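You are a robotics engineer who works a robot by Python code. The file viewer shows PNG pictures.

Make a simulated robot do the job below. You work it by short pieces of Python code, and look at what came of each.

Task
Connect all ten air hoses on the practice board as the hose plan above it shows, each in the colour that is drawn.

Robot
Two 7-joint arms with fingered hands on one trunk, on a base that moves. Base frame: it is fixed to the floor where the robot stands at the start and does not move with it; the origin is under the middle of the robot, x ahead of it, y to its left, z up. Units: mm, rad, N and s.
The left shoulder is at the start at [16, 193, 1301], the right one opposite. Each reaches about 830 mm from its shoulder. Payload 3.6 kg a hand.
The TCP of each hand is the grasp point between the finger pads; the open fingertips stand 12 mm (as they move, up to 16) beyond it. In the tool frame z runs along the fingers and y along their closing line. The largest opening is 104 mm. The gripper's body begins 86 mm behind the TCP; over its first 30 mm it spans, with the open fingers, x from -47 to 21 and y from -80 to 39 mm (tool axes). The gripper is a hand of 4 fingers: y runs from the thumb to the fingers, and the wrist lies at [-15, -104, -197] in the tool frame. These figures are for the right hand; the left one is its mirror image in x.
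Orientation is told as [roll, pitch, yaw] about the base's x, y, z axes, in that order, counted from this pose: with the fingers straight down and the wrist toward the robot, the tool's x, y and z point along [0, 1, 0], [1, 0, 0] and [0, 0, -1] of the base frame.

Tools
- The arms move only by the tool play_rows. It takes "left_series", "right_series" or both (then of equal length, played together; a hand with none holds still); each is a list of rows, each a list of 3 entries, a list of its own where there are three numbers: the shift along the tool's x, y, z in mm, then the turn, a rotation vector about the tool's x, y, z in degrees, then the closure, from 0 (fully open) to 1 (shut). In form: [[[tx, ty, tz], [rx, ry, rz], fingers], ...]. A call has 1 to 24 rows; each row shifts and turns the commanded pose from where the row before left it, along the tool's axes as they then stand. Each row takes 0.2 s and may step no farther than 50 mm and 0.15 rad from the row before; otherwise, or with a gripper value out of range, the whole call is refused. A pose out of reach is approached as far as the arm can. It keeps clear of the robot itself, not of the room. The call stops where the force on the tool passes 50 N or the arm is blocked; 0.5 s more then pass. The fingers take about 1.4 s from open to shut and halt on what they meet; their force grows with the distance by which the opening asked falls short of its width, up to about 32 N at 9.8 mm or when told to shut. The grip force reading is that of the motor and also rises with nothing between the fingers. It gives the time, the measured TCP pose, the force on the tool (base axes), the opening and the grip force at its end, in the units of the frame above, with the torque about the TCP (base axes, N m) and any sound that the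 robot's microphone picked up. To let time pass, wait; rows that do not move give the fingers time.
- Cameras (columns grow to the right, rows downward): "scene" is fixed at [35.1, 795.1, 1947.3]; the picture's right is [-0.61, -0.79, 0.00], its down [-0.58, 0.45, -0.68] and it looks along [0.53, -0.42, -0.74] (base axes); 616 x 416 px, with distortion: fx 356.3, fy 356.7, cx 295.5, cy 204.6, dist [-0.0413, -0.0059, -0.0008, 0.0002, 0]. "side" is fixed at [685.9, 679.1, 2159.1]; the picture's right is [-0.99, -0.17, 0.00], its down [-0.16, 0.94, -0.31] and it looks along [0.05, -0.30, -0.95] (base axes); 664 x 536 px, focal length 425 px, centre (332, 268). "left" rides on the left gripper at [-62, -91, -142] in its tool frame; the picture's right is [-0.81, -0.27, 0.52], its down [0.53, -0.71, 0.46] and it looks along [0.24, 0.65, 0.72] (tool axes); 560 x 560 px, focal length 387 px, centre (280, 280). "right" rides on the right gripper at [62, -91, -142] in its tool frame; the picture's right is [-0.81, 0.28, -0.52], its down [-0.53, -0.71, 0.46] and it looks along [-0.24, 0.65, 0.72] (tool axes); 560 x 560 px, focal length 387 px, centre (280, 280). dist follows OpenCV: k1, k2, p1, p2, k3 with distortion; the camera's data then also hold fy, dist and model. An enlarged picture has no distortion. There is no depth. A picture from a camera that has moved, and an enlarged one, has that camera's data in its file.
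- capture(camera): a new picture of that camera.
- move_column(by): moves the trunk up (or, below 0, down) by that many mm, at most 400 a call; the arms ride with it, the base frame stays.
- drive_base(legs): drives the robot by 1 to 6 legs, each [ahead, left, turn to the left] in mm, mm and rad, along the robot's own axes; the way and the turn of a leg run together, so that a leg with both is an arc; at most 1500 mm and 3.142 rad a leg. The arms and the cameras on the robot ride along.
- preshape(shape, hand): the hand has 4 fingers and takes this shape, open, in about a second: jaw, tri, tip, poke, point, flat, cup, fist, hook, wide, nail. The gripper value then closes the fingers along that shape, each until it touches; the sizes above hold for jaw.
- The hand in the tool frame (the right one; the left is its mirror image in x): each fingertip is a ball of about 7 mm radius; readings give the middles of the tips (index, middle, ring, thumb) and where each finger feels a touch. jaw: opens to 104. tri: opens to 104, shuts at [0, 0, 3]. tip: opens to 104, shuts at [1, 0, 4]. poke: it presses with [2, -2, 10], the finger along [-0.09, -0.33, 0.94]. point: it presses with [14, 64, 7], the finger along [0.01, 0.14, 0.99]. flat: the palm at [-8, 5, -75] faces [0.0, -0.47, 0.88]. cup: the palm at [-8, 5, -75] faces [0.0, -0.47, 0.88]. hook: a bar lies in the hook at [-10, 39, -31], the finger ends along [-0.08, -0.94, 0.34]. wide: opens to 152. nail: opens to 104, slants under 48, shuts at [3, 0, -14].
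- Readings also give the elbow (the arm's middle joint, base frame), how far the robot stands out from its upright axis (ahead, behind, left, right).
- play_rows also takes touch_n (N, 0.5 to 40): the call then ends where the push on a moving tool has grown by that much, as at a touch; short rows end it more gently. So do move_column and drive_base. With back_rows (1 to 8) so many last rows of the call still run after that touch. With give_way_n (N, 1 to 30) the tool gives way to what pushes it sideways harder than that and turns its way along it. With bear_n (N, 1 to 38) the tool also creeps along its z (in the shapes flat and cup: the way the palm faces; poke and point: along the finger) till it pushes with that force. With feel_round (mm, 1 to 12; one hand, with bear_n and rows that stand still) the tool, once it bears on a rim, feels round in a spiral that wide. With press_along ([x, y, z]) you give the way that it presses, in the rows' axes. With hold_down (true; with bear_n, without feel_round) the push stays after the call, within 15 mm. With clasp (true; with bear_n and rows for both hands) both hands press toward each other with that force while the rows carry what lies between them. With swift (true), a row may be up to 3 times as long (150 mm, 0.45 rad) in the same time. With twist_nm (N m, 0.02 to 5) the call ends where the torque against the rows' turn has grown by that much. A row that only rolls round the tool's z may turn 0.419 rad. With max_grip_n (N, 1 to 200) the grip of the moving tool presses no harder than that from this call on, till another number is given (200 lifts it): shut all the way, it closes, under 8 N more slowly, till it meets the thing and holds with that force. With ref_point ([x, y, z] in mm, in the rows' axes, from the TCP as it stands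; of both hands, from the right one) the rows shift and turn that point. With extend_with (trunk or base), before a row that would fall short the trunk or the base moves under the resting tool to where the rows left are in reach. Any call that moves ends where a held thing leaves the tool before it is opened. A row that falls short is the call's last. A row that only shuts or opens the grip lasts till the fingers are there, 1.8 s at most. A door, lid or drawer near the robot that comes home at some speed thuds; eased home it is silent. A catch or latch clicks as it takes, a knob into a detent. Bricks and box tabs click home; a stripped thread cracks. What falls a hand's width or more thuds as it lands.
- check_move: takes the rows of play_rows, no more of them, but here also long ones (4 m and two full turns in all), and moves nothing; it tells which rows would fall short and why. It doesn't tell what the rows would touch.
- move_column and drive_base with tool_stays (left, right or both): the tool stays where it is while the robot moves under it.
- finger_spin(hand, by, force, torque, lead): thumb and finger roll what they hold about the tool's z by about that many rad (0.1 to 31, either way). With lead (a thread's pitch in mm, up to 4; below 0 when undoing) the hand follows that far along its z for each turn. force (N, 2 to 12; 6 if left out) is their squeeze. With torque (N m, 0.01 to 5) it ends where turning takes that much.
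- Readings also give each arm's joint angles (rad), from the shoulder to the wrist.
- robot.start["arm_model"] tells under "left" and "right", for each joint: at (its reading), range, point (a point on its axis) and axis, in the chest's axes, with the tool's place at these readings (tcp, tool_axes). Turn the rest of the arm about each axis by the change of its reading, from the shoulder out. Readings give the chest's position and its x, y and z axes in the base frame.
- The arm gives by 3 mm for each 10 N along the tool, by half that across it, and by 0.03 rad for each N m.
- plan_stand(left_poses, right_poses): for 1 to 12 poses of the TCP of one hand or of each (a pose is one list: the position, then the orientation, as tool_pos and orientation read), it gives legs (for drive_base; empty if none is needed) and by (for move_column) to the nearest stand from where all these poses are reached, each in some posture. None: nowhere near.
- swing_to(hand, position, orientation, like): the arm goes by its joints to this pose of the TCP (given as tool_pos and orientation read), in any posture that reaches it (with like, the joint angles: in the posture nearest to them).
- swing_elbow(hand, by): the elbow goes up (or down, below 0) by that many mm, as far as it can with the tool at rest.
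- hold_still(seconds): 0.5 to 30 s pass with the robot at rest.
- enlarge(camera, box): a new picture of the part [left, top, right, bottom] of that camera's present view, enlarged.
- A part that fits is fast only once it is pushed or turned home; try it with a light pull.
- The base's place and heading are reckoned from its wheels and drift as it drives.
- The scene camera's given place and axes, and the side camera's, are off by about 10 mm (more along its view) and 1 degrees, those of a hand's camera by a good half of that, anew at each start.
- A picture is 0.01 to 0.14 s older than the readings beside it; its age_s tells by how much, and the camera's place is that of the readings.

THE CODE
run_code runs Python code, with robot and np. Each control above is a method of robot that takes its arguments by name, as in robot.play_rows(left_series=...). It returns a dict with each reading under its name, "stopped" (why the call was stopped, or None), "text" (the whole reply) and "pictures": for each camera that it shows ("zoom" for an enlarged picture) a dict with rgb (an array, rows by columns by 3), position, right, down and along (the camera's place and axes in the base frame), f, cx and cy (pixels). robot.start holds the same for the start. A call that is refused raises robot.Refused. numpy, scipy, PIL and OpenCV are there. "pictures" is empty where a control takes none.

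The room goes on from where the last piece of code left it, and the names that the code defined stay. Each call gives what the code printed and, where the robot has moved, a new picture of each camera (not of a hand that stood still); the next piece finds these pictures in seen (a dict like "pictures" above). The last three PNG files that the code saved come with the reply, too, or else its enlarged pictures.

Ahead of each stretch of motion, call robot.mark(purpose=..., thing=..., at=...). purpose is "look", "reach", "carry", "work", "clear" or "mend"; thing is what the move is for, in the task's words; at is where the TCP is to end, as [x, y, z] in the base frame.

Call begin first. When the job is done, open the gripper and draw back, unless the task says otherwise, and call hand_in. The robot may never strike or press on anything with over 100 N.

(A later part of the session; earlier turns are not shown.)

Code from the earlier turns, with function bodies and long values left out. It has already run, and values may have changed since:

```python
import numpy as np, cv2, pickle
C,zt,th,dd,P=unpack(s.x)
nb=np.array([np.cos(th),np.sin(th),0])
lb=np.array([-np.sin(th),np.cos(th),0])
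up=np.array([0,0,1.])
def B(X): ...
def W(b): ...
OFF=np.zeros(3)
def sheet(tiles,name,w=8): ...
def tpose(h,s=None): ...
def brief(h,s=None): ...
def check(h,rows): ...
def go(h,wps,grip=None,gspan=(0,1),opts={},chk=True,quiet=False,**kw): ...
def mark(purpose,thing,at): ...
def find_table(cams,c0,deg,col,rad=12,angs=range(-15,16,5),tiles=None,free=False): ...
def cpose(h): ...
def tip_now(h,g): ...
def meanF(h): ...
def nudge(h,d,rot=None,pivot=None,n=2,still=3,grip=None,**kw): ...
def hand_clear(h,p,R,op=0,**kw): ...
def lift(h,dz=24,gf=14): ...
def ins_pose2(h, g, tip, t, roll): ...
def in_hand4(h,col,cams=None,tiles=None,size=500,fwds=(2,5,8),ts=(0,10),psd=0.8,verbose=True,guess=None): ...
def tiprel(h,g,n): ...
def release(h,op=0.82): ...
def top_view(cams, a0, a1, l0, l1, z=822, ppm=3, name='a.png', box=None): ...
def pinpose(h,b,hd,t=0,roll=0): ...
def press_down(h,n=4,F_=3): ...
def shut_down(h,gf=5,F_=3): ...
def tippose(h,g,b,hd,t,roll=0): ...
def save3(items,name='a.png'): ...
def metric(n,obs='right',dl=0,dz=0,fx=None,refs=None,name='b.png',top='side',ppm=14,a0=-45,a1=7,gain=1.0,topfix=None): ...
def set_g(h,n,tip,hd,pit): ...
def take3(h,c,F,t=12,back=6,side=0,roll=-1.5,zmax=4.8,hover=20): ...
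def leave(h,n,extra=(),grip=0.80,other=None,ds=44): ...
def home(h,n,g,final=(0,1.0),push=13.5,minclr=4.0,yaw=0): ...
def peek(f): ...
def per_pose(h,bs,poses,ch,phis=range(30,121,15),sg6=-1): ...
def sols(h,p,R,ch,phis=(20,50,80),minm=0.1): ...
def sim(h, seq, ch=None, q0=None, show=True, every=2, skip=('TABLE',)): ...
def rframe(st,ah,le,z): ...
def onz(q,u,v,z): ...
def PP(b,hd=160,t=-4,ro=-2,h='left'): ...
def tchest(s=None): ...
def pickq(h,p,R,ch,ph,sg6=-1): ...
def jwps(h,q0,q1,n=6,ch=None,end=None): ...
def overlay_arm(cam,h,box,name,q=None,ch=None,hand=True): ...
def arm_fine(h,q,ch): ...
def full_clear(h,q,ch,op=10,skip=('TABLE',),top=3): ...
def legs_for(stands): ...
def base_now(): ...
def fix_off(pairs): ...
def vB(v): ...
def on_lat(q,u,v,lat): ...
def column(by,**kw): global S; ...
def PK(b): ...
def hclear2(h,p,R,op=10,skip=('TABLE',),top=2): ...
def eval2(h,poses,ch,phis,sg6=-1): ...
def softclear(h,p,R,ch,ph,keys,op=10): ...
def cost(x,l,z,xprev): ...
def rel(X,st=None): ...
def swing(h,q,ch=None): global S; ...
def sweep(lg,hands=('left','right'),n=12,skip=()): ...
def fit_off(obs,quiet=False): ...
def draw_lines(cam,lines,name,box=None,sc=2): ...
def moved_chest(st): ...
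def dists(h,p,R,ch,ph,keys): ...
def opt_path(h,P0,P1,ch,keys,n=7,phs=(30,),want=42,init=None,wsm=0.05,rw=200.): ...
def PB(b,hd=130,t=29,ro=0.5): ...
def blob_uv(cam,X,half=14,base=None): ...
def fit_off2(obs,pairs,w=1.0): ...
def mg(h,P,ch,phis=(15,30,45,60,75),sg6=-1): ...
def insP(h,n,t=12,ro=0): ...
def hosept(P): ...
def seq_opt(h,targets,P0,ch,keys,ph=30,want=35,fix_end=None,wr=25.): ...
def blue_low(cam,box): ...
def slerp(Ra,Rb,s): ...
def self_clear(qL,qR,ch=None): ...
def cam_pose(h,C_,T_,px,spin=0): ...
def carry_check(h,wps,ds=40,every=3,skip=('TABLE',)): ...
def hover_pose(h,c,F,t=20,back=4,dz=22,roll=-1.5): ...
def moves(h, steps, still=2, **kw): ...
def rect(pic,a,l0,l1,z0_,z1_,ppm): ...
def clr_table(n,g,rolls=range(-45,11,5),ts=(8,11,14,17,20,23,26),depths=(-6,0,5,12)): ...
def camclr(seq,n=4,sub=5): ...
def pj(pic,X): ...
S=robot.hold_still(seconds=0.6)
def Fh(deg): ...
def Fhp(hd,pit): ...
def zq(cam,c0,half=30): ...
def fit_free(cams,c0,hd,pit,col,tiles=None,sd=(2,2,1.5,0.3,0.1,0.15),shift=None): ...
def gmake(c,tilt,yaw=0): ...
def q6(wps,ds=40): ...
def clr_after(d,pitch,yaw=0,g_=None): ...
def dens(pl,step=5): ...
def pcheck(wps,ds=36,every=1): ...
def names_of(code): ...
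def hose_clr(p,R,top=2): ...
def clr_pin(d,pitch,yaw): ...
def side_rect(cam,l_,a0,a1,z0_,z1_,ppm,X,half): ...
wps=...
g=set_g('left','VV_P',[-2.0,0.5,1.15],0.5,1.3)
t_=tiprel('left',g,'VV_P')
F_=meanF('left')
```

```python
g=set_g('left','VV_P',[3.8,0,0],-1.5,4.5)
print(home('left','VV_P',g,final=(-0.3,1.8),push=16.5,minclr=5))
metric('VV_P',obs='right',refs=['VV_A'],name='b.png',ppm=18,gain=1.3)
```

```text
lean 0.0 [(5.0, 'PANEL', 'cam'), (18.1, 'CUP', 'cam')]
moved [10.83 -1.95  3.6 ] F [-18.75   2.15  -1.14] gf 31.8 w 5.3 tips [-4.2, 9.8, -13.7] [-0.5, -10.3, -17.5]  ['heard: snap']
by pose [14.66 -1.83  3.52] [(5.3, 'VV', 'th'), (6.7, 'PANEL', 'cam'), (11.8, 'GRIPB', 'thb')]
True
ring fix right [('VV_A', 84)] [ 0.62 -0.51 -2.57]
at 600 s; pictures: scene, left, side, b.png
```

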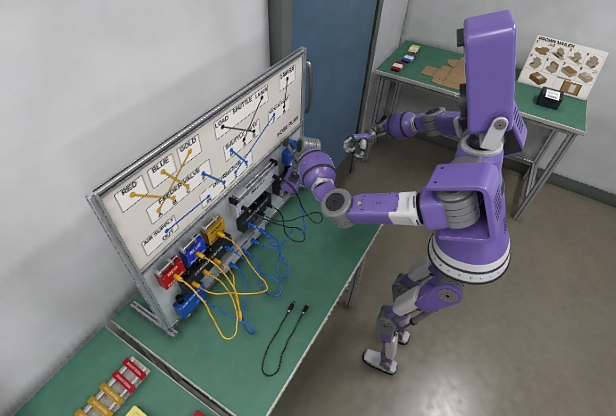

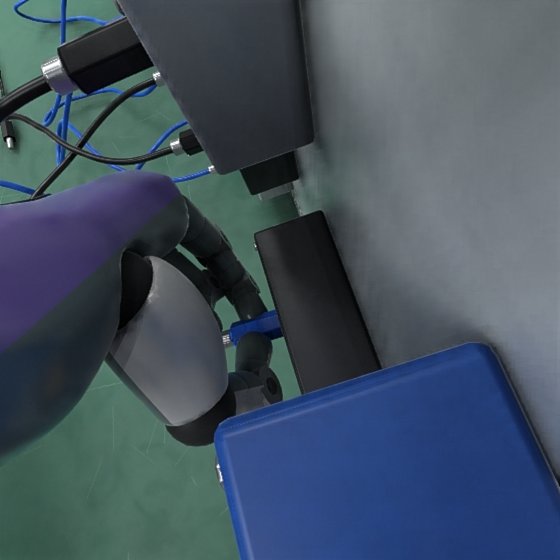

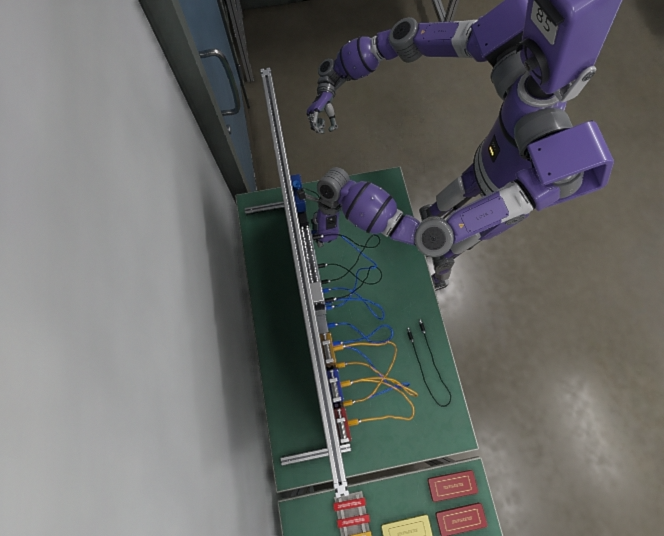

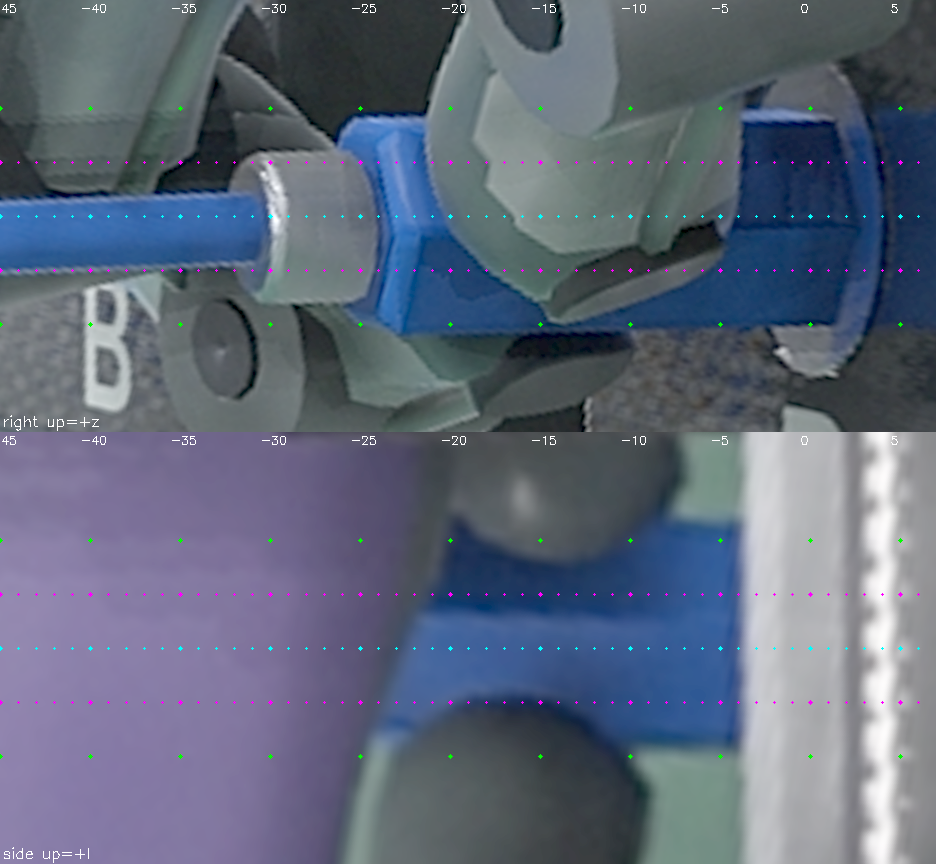

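```python
wp_leave=leave('left','VV_P')
print([B(p).round(0) for p,R in wp_leave], B(tpose('left')[0]).round(0))
tiles=[]
cF,FF=find_table(['side'],W([-295,220,zt]),-88,'K',rad=5,angs=range(-6,7,3),tiles=tiles)
cRr,FRr=find_table(['side'],W([-251,240,zt]),-88,'K',rad=5,angs=range(-6,7,3),tiles=tiles)
top_view(['side'],-400,20,-330,520,z=825,ppm=1.3,name='c.png')
ch=tchest()
for a_,l_ in ((-260,160),(-270,60),(-290,-60),(-290,-150)):
    print((a_,l_),' '.join('%d:%.2f'%(hd_,mg('left',pinpose('left',[a_,l_,zt+3],hd_,12,0),ch)) for hd_ in range(-60,-301,-20)))
```

```text
moved [-2.82 -0.62 -0.6 ] F [ 2.32 -0.13 -2.25] gf 32.0 w 4.8 tips [-3.8, 8.3, -13.8] [-2.1, -10.9, -15.4]  []
[array([ -42., -107.,  969.]), array([ -71., -115., 1005.])] [ -15. -106.  965.]
plug [-294.35  220.51  825.47] hdg -86.3 pitch -0.0 roll 15 score 0.36 inl 60/128
plug [-250.83  240.73  825.47] hdg -85.2 pitch -0.0 roll 5 score 0.28 inl 45/128
(-260, 160) -60:0.59 -80:0.68 -100:0.81 -120:0.97 -140:0.93 -160:0.71 -180:0.52 -200:0.37 -220:0.26 -240:0.18 -260:0.12 -280:0.09 -300:0.01
(-270, 60) -60:0.44 -80:0.49 -100:0.58 -120:0.71 -140:0.85 -160:0.90 -180:0.70 -200:0.52 -220:0.38 -240:0.26 -260:0.17 -280:0.10 -300:0.06
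(-290, -60) -60:0.40 -80:0.39 -100:0.43 -120:0.52 -140:0.63 -160:0.76 -180:0.89 -200:0.74 -220:0.56 -240:0.41 -260:0.29 -280:0.19 -300:0.11
(-290, -150) -60:0.51 -80:0.46 -100:0.46 -120:0.52 -140:0.62 -160:0.74 -180:0.89 -200:0.88 -220:0.68 -240:0.50 -260:0.36 -280:0.25 -300:0.16
at 603 s; pictures: scene, left, side, c.png
```

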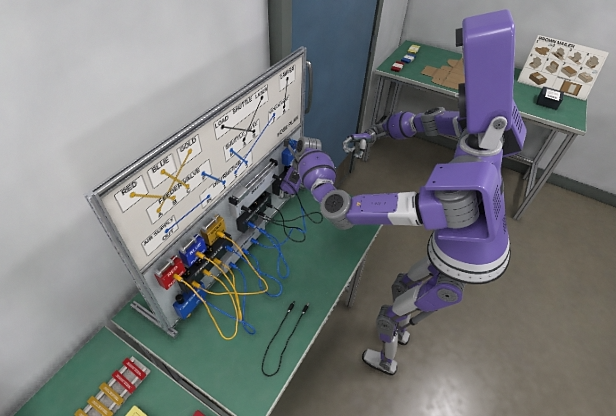

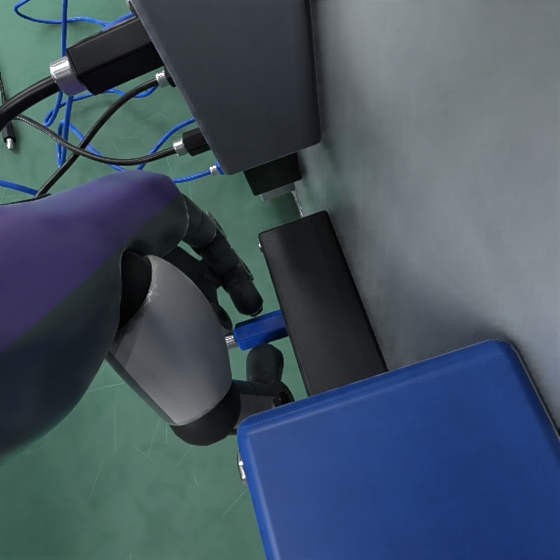

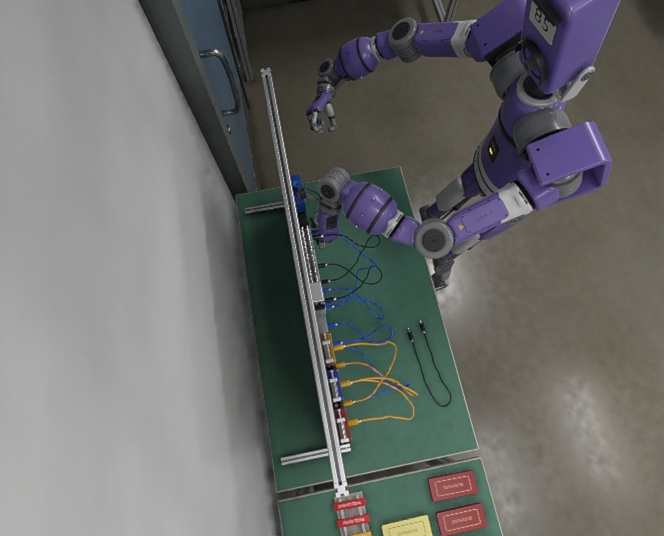

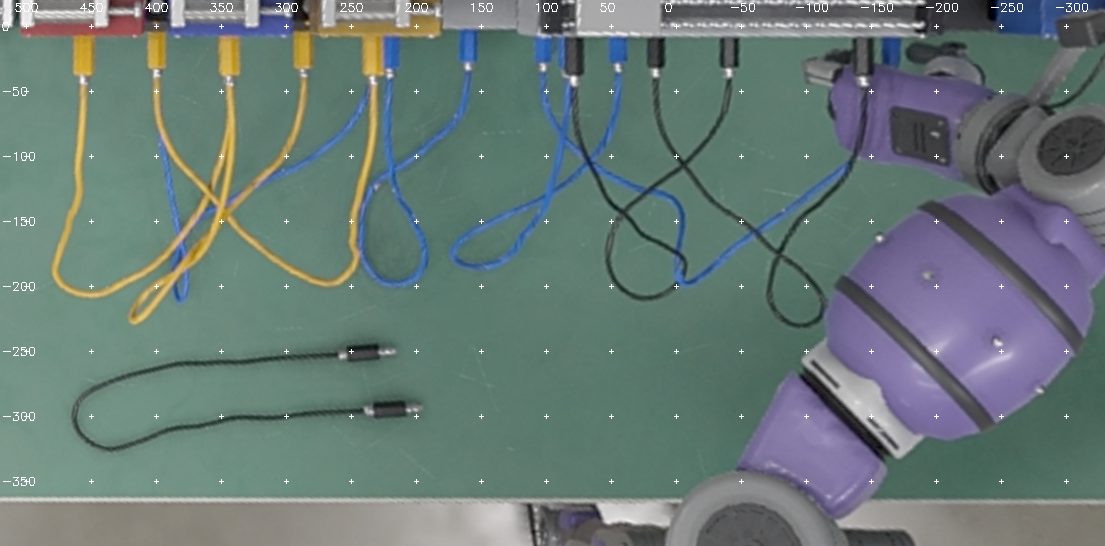

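```python
HOSE={'K1':dens([(-31,59.5,978),(-70,55,974),(-95,42,972),(-125,12,972),(-151,-28,976),(-180,-58,972),(-203,-50,960),(-192,-25,950),(-165,-22,958),(-135,-42,985),(-100,-58,1030),(-60,-47,1072),(-31,-40.5,1078)]),
'K2':dens([(-31,9.5,978),(-70,15,975),(-100,40,970),(-135,78,962),(-175,75,950),(-183,50,948),(-165,32,955),(-140,60,990),(-100,115,1045),(-60,137,1073),(-31,139.5,1078)]),
'B1':dens([(-31,-100.5,978),(-55,-97,976),(-85,-80,970),(-125,-35,960),(-171,29,955),(-125,25,920),(-100,80,885)]),
'B2':dens([(-31,119.5,978),(-90,115,960),(-150,115,900),(-185,150,850),(-170,175,835),(-120,100,850)]),
'B4':dens([(-31,239.5,978),(-100,235,955),(-160,205,880),(-200,215,835),(-150,243,835)]),
'Y':dens([(-31,264.5,1078),(-100,262,1040),(-160,268,980),(-180,290,945),(-150,340,950),(-200,410,950),(-185,470,950)])}
pc,Rc=cpose('left')
wps=[(pc-nb*20+up*6-lb*1,Rc),pinpose('left',[-58,-132,1006],-6,17,16),pinpose('left',[-135,-178,995],-38,16,9),pinpose('left',[-268,-130,945],-78,13,2),pinpose('left',[-305,60,895],-86,12,-1),hover_pose('left',cF,Fh(-86.5),t=12,back=6.5,roll=-1)]
rows=pcheck(wps,ds=46)
print(check('left',rows)[1][:150])
```

```text
0 [ -32. -111.  973.] [(-5, 'plugVV_P', 'i')] [(-1, 'B1', 'i'), (5, 'K1', 'palm')]
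1 [ -50. -126.  985.] [(13, 'plugVV_P', 'iDIP')] [(6, 'B1', 'iDIP'), (11, 'K1', 'palm')]
2 [ -65. -140.  990.] [(26, 'plugVV_P', 'iDIP')] [(16, 'B1', 'iDIP'), (24, 'K1', 'palm')]
3 [ -82. -150.  988.] [(38, 'plugVV_P', 'i')] [(23, 'B1', 'i'), (33, 'K1', 'palm')]
4 [ -99. -160.  986.] [(47, 'plugVV_P', 'iPIP')] [(31, 'B1', 'iPIP'), (44, 'K1', 'palm')]
5 [-116. -169.  983.] [(59, 'plugVV_P', 'iPIP')] [(41, 'B1', 'iPIP'), (56, 'K1', 'i')]
6 [-133. -177.  980.] [(73, 'plugVV_P', 'iPIP')] [(54, 'B1', 'iPIP'), (67, 'K1', 'iPIP')]
7 [-155. -173.  973.] [(86, 'plugVV_P', 'iPIP')] [(60, 'B1', 'iPIP'), (63, 'K1', 'rPIP')]
8 [-178. -165.  964.] [(102, 'plugVV_P', 'iPIP')] [(50, 'K1', 'rPIP'), (66, 'B1', 'iPIP')]
9 [-201. -156.  956.] [(120, 'plugVV_P', 'iPIP')] [(43, 'K1', 'rPIP'), (77, 'B1', 'iPIP')]
10 [-225. -147.  947.] [(139, 'plugVV_P', 'iPIP')] [(42, 'K1', 'rPIP'), (89, 'B1', 'iPIP')]
11 [-248. -138.  938.] [(160, 'plugVV_P', 'iPIP')] [(42, 'K1', 'rPIP'), (102, 'B1', 'iPIP')]
12 [-268. -122.  929.] [(178, 'plugVV_P', 'iPIP')] [(43, 'K1', 'rPIP'), (109, 'B1', 'iPIP')]
13 [-277.  -84.  918.] [(190, 'plugVV_P', 'iPIP')] [(25, 'K1', 'iPIP'), (96, 'B1', 'iPIP')]
14 [-285.  -42.  907.] [(202, 'plugSV_B', 'iPIP')] [(32, 'K1', 'iPIP'), (80, 'B1', 'iPIP')]
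15 [-293.   -0.  896.] [(208, 'plugSV_B', 'iPIP')] [(56, 'K1', 'iPIP'), (67, 'K2', 'iPIP')]
16 [-301.   42.  885.] [(214, 'plugD3', 'iPIP')] [(66, 'K2', 'iPIP'), (82, 'B1', 'iPIP')]
17 [-303.   84.  874.] [(215, 'plugD2', 'iPIP')] [(81, 'K2', 'iPIP'), (92, 'B2', 'iPIP')]
18 [-301.  127.  862.] [(211, 'plugD2', 'iPIP')] [(73, 'B2', 'iPIP'), (98, 'B4', 'rPIP')]
19 [-298.  169.  851.] [(208, 'plugD1', 'iPIP')] [(68, 'B2', 'iPIP'), (70, 'B4', 'iPIP')]
20 [-295.  212.  839.] [(206, 'plugIN', 'iPIP')] [(50, 'B4', 'iPIP'), (84, 'B2', 'iPIP')]
21 [-294.  227.  835.] [(204, 'plugIN', 'iPIP')] [(50, 'B4', 'iPIP'), (91, 'B2', 'iPIP')]
q6 (np.float64(-1.87), 0.1, -4.6, 22)
every row is in reach
left fingertips at the last pose, as now bent (base frame): [[409.0, 404.0, 849.0], [382.0, 412.0, 879.0], [372.0, 426.0, 883.0]
at 603 s; pictures: scene, side
```

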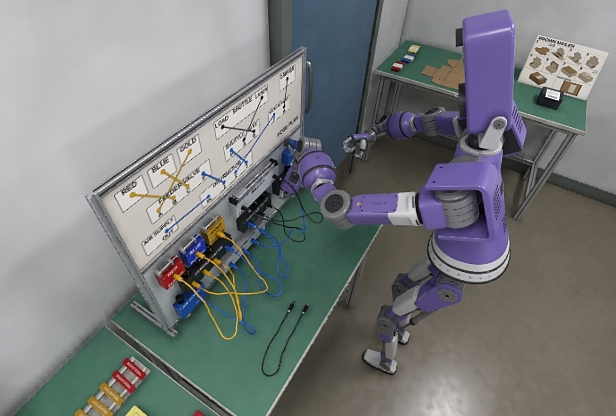

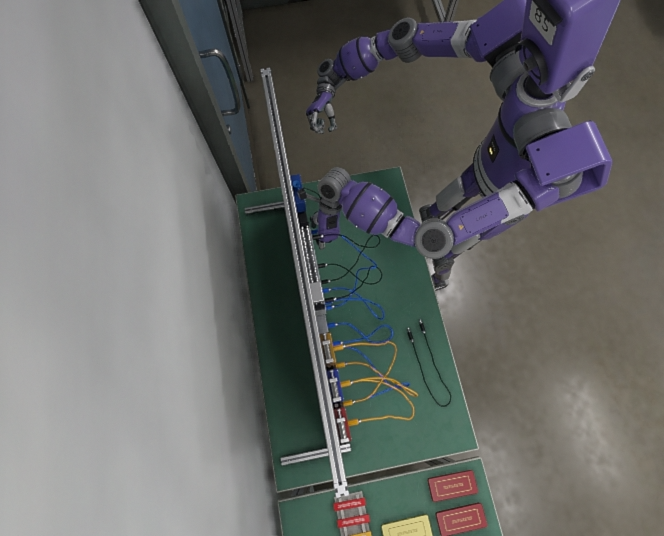

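```python
print(len(wps))
for p,R in wps: print(np.round(B(p),1))
print(cF,cRr)
print(brief(S) if 'brief' in globals() else '')
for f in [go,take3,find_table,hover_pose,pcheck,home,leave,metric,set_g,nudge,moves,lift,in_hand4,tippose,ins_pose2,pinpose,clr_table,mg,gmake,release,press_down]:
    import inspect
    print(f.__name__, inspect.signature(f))
print(list(HOSE.keys()) if isinstance(HOSE,dict) else type(HOSE))
```

```text
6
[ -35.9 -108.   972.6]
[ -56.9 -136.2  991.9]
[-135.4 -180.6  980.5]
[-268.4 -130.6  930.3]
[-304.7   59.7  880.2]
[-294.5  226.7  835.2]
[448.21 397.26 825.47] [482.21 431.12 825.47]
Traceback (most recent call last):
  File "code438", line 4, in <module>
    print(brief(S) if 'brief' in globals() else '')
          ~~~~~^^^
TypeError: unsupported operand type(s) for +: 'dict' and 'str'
at 603 s; pictures: none, as the robot has not moved
```

```python
import inspect
print(list(HOSE.keys()) if isinstance(HOSE,dict) else type(HOSE))
top_view(['side'],-400,30,-450,520,z=826,ppm=1.2,name='a.png')
```

```text
['K1', 'K2', 'B1', 'B2', 'B4', 'Y']
at 603 s; pictures: a.png
```

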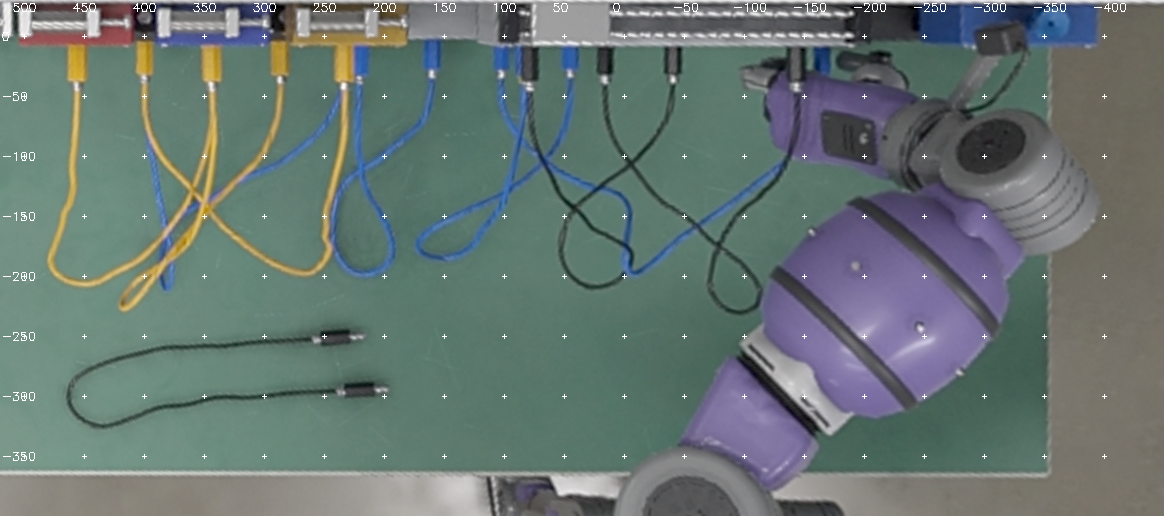

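```python
mark('reach','black hose (VACUUM VALVE A to GRIPPER), front plug',cF)
r=go('left',wps,grip=0.81,gspan=(0.2,1),ds=46)
tiles=[]
cL,FL=find_table(['left'],cF,-86.3,'K',rad=4,angs=range(-6,7,3),tiles=tiles)
print(np.round(B(cL),1))
sheet(tiles,'a.png',700)
```

```text
left t 607.7 tcp [-297.71  226.    833.8 ] F(a,l,z) [-0.41  0.05  0.9 ] w 19.5 gf 0.0 tips [-3.1, 16.8, -13.9] [-3.1, -16.6, -15.1] q [ 0.89  1.54 -1.72  1.76 -0.96 -0.15  2.69] el [-557.  309. 1267.] stopped: None
   | left joints allow a turn about the tool's z of: [0.0, 0.0] | stops so far: 1
   rows 22 err [-2.8 -1.8 -1.4] [-0.18  0.2   0.3 ]
plug [-295.25  219.48  825.47] hdg -86.2 pitch -0.0 roll 4 score 0.38 inl 66/132
[-295.2  219.5  825.5]
at 608 s; pictures: scene, left, side, a.png
```

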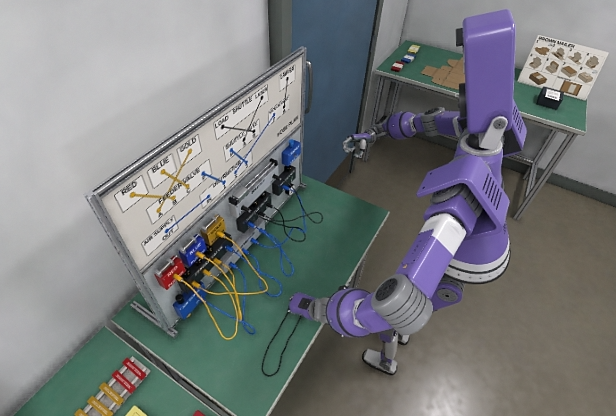

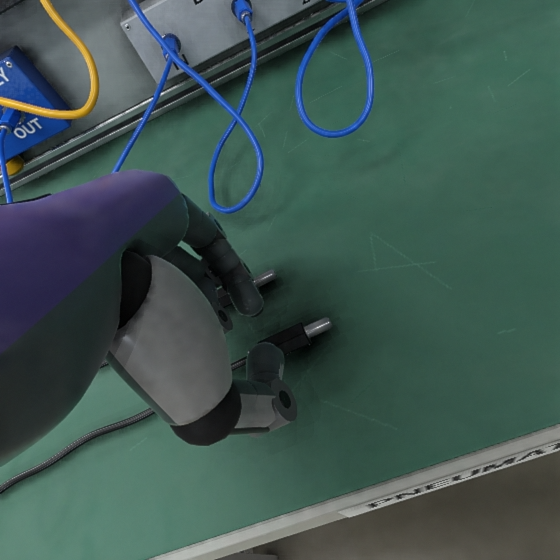

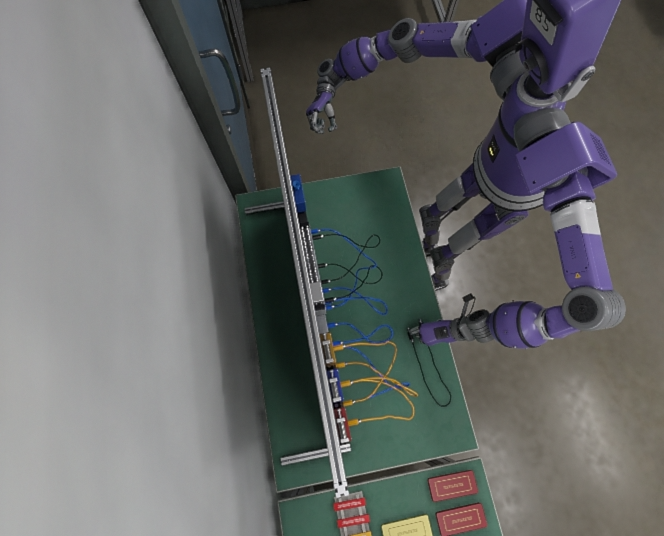

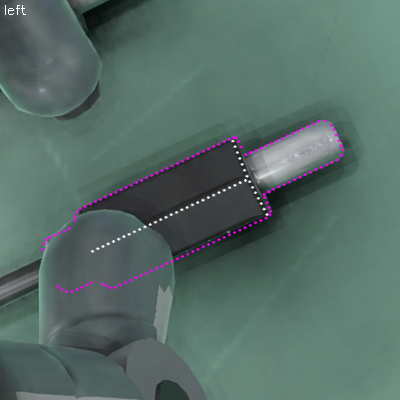

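```python
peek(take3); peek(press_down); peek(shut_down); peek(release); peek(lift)
print(S['left']['tips'] if 'tips' in S.get('left',{}) else list(S.keys()))
print(np.round(B(cL),1), np.round(B(cRr),1))
save3([('left',cRr,45)],'a.png')
```

```text
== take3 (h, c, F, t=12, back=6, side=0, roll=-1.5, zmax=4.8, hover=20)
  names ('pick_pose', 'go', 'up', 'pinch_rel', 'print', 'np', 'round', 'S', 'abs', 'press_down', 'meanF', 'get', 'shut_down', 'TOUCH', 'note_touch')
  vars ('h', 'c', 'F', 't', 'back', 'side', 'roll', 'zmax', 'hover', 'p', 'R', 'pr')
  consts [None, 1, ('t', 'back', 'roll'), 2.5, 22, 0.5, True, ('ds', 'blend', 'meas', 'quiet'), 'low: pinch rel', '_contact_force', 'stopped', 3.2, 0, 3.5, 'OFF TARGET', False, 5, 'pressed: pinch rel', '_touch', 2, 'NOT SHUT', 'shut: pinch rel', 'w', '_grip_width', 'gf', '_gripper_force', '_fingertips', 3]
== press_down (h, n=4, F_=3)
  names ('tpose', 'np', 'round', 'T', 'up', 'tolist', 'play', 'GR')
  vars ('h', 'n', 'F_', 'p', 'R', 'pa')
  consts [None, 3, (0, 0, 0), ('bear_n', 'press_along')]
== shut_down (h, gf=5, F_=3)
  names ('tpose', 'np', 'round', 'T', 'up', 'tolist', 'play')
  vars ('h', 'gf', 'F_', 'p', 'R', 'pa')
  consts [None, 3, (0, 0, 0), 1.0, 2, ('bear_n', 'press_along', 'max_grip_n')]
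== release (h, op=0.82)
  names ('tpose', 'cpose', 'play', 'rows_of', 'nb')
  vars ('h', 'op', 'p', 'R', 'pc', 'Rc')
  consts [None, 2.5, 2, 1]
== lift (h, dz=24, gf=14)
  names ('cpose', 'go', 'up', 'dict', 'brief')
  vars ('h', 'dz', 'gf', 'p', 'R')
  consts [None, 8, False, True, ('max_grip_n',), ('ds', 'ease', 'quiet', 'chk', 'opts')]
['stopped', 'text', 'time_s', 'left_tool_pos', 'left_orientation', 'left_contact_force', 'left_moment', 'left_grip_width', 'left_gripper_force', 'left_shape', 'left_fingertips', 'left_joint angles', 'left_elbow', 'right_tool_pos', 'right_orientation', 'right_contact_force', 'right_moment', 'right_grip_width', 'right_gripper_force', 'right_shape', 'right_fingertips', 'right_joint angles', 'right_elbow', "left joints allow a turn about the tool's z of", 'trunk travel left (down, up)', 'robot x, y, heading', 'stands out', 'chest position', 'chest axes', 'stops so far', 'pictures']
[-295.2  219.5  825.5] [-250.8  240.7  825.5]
at 608 s; pictures: a.png
```

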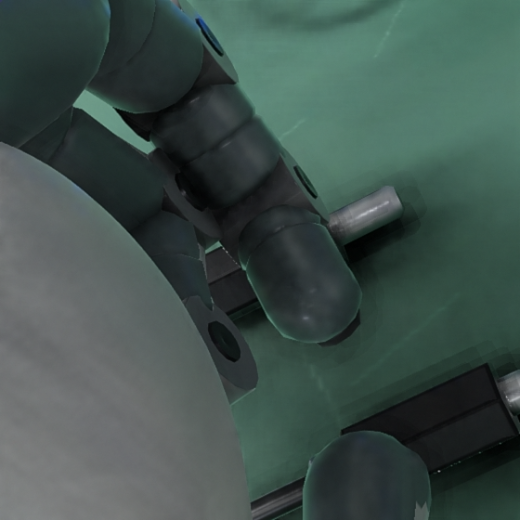

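```python
ok=take3('left',cL,FL,t=12,back=6.5,side=-2.5,roll=-1,hover=12)
print(ok)
```

```text
low: pinch rel [-7.5 -1.   2.5] [0.7, 0.0, 0.4] None
pressed: pinch rel [-8.4 -1.1  3. ] [-0.55 -0.08  2.37] [None, None, None, [2.2, -20.4, -7.4]]
shut: pinch rel [-8.6 -1.1  2.8] w 8.2 gf 4.7 [-3.6, 9.9, -12.9] [-3.2, -12.9, -16.4] [[-3.0, 4.8, -12.1], None, None, [-2.2, -8.3, -13.4]]
True
at 611 s; pictures: scene, left, side
```

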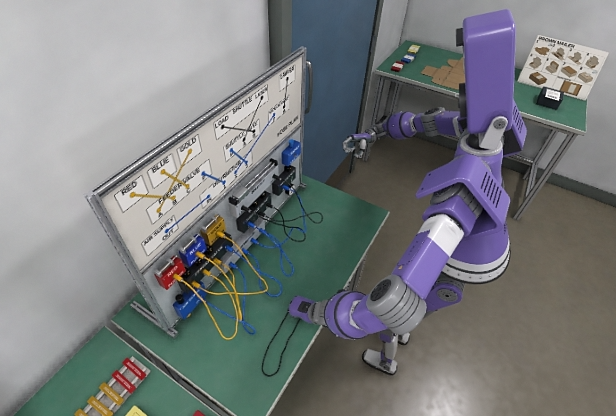

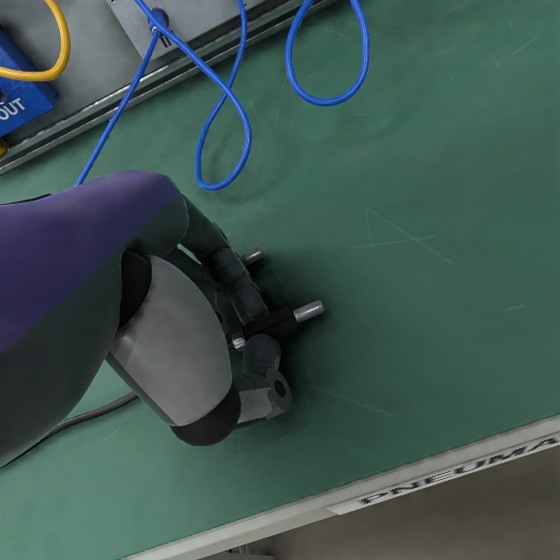

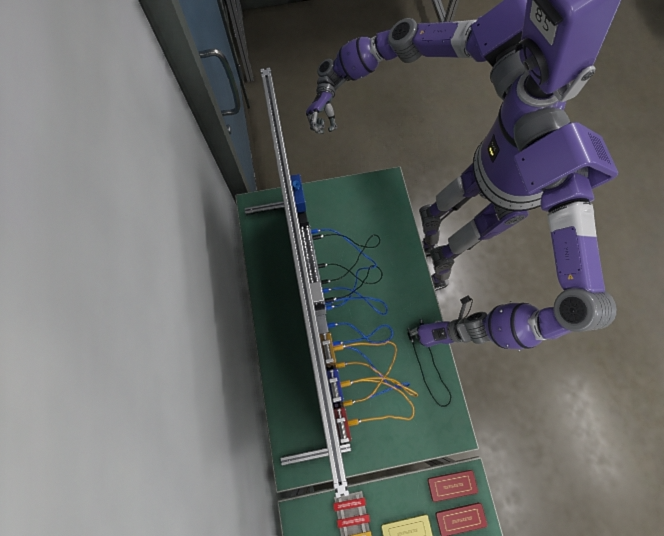

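```python
from scipy.spatial.transform import Rotation as Rot_
pc,Rc=cpose('left'); pm,Rm=tpose('left')
print(np.round(B(pc),1),np.round(B(pm),1))
def rotz_(deg): return Rot_.from_rotvec(up*np.radians(deg)).as_matrix()
cP=W([-312,-55,825.47]); dh=-14
Rz=rotz_(dh)
pP=cP+Rz@(pm-cL); RP=Rz@Rm
wps=[(pc+up*14,Rc),((pc+pP)/2+up*22-nb*4,rotz_(dh/2)@Rm),(pP+up*12+lb*14,RP),(pP+up*3.0,RP)]
rows=pcheck(wps,ds=34)
print(len(rows)); print(check('left',rows))
```

```text
[-296.8  227.7  813.4] [-296.8  227.7  813.4]
Traceback (most recent call last):
  File "code409", line 20, in pcheck
    rows,seq=mkrows('left',wps,ds=ds)
             ~~~~~~^^^^^^^^^^^^^^^^^^
  File "code35", line 5, in mkrows
    p0,R0_=tpose(h) if meas else cpose(h);seq=path(p0,R0_,wps,**kw);g0=GR[h];g1=g0 if grip is None else grip
                                 ~~~~~^^^
  File "code35", line 3, in cpose
    def cpose(h):p,R=CMD[h];return o2t(p),Rz(OFF[2])@R
                                   ~~~^^^
  File "code19", line 14, in o2t
    return (np.array(X)-PIV)@Rz(off[2]).T+PIV+[off[0],off[1],0]
                             ~~^^^^^^^^
TypeError: 'numpy.ndarray' object is not callable
at 611 s; pictures: none, as the robot has not moved
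```

```python
import gc,types
c_=[o for o in gc.get_objects() if isinstance(o,types.FunctionType) and o.__name__ in('Rz','<lambda>') and o.__code__.co_filename.startswith('code')]
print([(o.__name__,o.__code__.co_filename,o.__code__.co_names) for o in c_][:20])
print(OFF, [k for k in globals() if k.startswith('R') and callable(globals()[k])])
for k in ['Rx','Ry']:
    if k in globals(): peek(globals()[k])
RzM=Rz
def Rz(a): return Rot_.from_rotvec([0,0,a]).as_matrix()
p2,R2=cpose('left'); print(np.round(p2-pc,4), np.abs(R2-Rc).max())
p2,R2=tpose('left'); print(np.round(p2-pm,4), np.abs(R2-Rm).max())
users=[k for k,v in globals().items() if isinstance(v,types.FunctionType) and 'Rz' in v.__code__.co_names]
print(users)
# other names I just assigned that helpers might use
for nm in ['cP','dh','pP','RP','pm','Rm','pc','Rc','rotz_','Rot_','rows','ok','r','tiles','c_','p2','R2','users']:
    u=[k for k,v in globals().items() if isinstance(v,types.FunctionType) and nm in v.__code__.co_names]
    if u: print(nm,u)
```

```text
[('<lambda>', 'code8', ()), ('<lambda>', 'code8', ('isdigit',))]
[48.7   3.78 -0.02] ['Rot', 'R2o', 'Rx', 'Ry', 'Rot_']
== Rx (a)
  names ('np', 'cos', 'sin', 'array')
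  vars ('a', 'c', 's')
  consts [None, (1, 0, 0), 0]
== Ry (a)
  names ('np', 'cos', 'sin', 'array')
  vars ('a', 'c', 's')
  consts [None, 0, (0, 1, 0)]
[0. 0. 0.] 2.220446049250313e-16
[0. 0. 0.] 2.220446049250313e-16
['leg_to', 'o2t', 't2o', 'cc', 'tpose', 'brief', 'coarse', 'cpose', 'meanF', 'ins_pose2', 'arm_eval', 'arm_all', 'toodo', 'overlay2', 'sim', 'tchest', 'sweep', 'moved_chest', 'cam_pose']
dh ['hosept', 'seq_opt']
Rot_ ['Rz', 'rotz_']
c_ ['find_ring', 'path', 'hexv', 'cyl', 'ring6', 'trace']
at 611 s; pictures: none, as the robot has not moved
```

```python
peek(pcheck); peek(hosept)
rows=pcheck(wps,ds=34)
print(len(rows)); print(check('left',rows))
```

```text
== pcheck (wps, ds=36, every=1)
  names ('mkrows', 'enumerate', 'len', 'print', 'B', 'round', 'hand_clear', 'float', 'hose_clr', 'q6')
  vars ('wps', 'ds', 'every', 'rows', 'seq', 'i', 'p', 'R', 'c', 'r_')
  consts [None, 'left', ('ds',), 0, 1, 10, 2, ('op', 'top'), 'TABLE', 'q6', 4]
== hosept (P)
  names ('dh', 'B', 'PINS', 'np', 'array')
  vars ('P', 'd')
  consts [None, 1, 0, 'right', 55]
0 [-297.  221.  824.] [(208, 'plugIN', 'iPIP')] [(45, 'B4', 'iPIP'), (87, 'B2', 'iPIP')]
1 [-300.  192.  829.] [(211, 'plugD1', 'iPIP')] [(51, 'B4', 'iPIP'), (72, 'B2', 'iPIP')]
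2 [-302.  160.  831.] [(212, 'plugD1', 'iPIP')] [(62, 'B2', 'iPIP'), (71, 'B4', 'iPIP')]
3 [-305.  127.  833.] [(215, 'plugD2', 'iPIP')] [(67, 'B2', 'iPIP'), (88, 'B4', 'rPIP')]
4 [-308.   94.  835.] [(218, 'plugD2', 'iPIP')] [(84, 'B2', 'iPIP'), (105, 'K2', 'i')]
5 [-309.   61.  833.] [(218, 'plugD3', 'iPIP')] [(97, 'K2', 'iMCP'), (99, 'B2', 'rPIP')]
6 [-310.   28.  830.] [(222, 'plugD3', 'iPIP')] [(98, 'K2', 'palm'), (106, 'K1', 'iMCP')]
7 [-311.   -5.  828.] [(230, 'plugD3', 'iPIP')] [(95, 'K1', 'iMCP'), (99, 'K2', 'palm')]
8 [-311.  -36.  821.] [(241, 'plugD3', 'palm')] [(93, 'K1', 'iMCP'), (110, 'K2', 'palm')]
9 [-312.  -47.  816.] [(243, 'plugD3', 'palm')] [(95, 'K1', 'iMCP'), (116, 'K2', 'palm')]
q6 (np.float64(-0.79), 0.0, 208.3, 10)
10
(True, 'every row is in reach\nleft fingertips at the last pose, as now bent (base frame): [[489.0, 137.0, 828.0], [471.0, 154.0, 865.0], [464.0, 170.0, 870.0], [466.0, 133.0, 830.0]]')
at 611 s; pictures: scene, side
```

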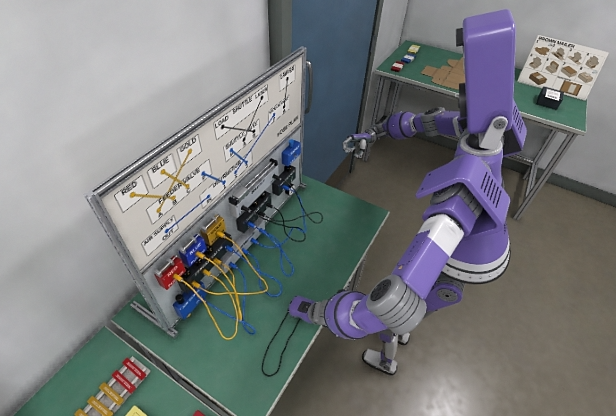

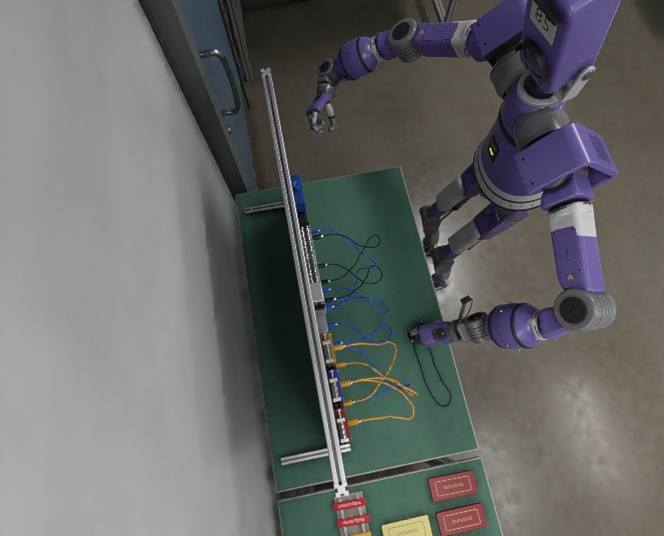

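```python
mark('carry','black hose (VACUUM VALVE A to GRIPPER), front end drawn along the table',pP)
lift('left',16,gf=20)
pc,Rc=cpose('left')
wps=[((pc+pP)/2+up*12-nb*4,rotz_(-7)@Rm),(pP+up*12+lb*14,RP),(pP+up*3.0,RP)]
r=go('left',wps,ds=34,opts=dict(max_grip_n=20))
print(S['left_fingertips'],S['left_grip_width'])
```

```text
left t 612.4 tcp [-296.6   226.65  828.6 ] F(a,l,z) [ 0.22  0.02 -0.7 ] w 5.2 gf 9.0 tips [-3.5, 6.9, -12.4] [-2.9, -12.9, -15.3] q [ 0.86  1.52 -1.71  1.75 -0.98 -0.16  2.72] el [-555.  312. 1263.] stopped: None
   | left_touch: [[-2.6, 3.8, -9.7], -, -, [-3.6, -8.6, -10.5]] | left joints allow a turn about the tool's z of: [0.0, 0.0] | stops so far: 1
left t 614.8 tcp [-313.01  -47.74  815.2 ] F(a,l,z) [-0.24 -0.34  1.  ] w 5.7 gf 9.3 tips [-4.0, 9.0, -14.3] [-3.2, -12.0, -14.8] q [ 0.97  1.07 -1.88  2.13 -0.24 -0.8   1.83] el [-461.  259. 1167.] stopped: None
   | left_touch: [[-2.3, 3.8, -9.9], -, -, [-3.0, -6.4, -10.3]] | left joints allow a turn about the tool's z of: [5.411, -2.094] | stops so far: 1
   rows 10 err [-1.  -1.5 -1.2] [ 0.17 -0.32 -0.04]
[[-4.0, 9.0, -14.3], [8.6, -1.5, -59.4], [25.8, -3.7, -65.3], [-3.2, -12.0, -14.8]] 5.7
at 615 s; pictures: scene, left, side
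```

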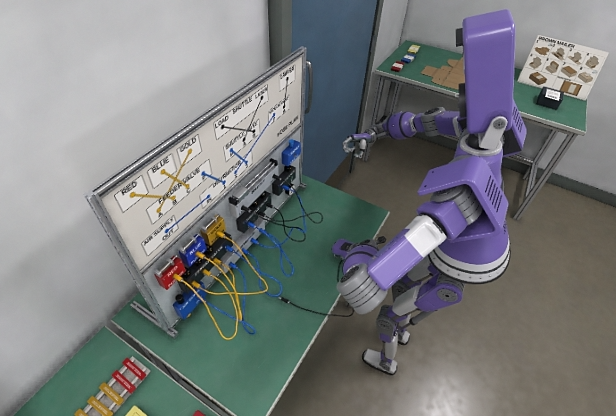

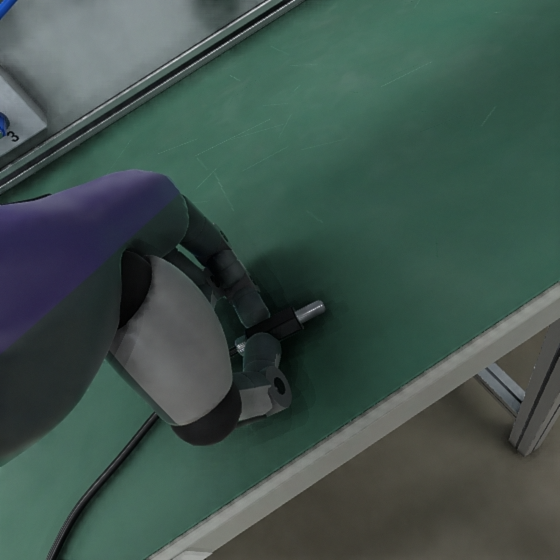

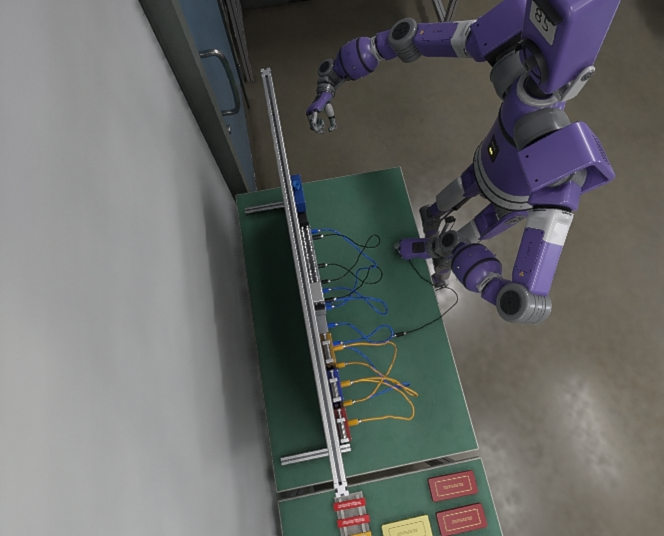

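```python
top_view(['side'],-480,30,-250,400,z=826,ppm=1.6,name='a.png')
top_view(['scene'],-480,30,-250,400,z=826,ppm=1.6,name='b.png')
save3([('side',W([-215,205,826]),50),('scene',W([-215,205,826]),50)],'c.png')
```

```text
at 615 s; pictures: a.png, b.png, c.png
```

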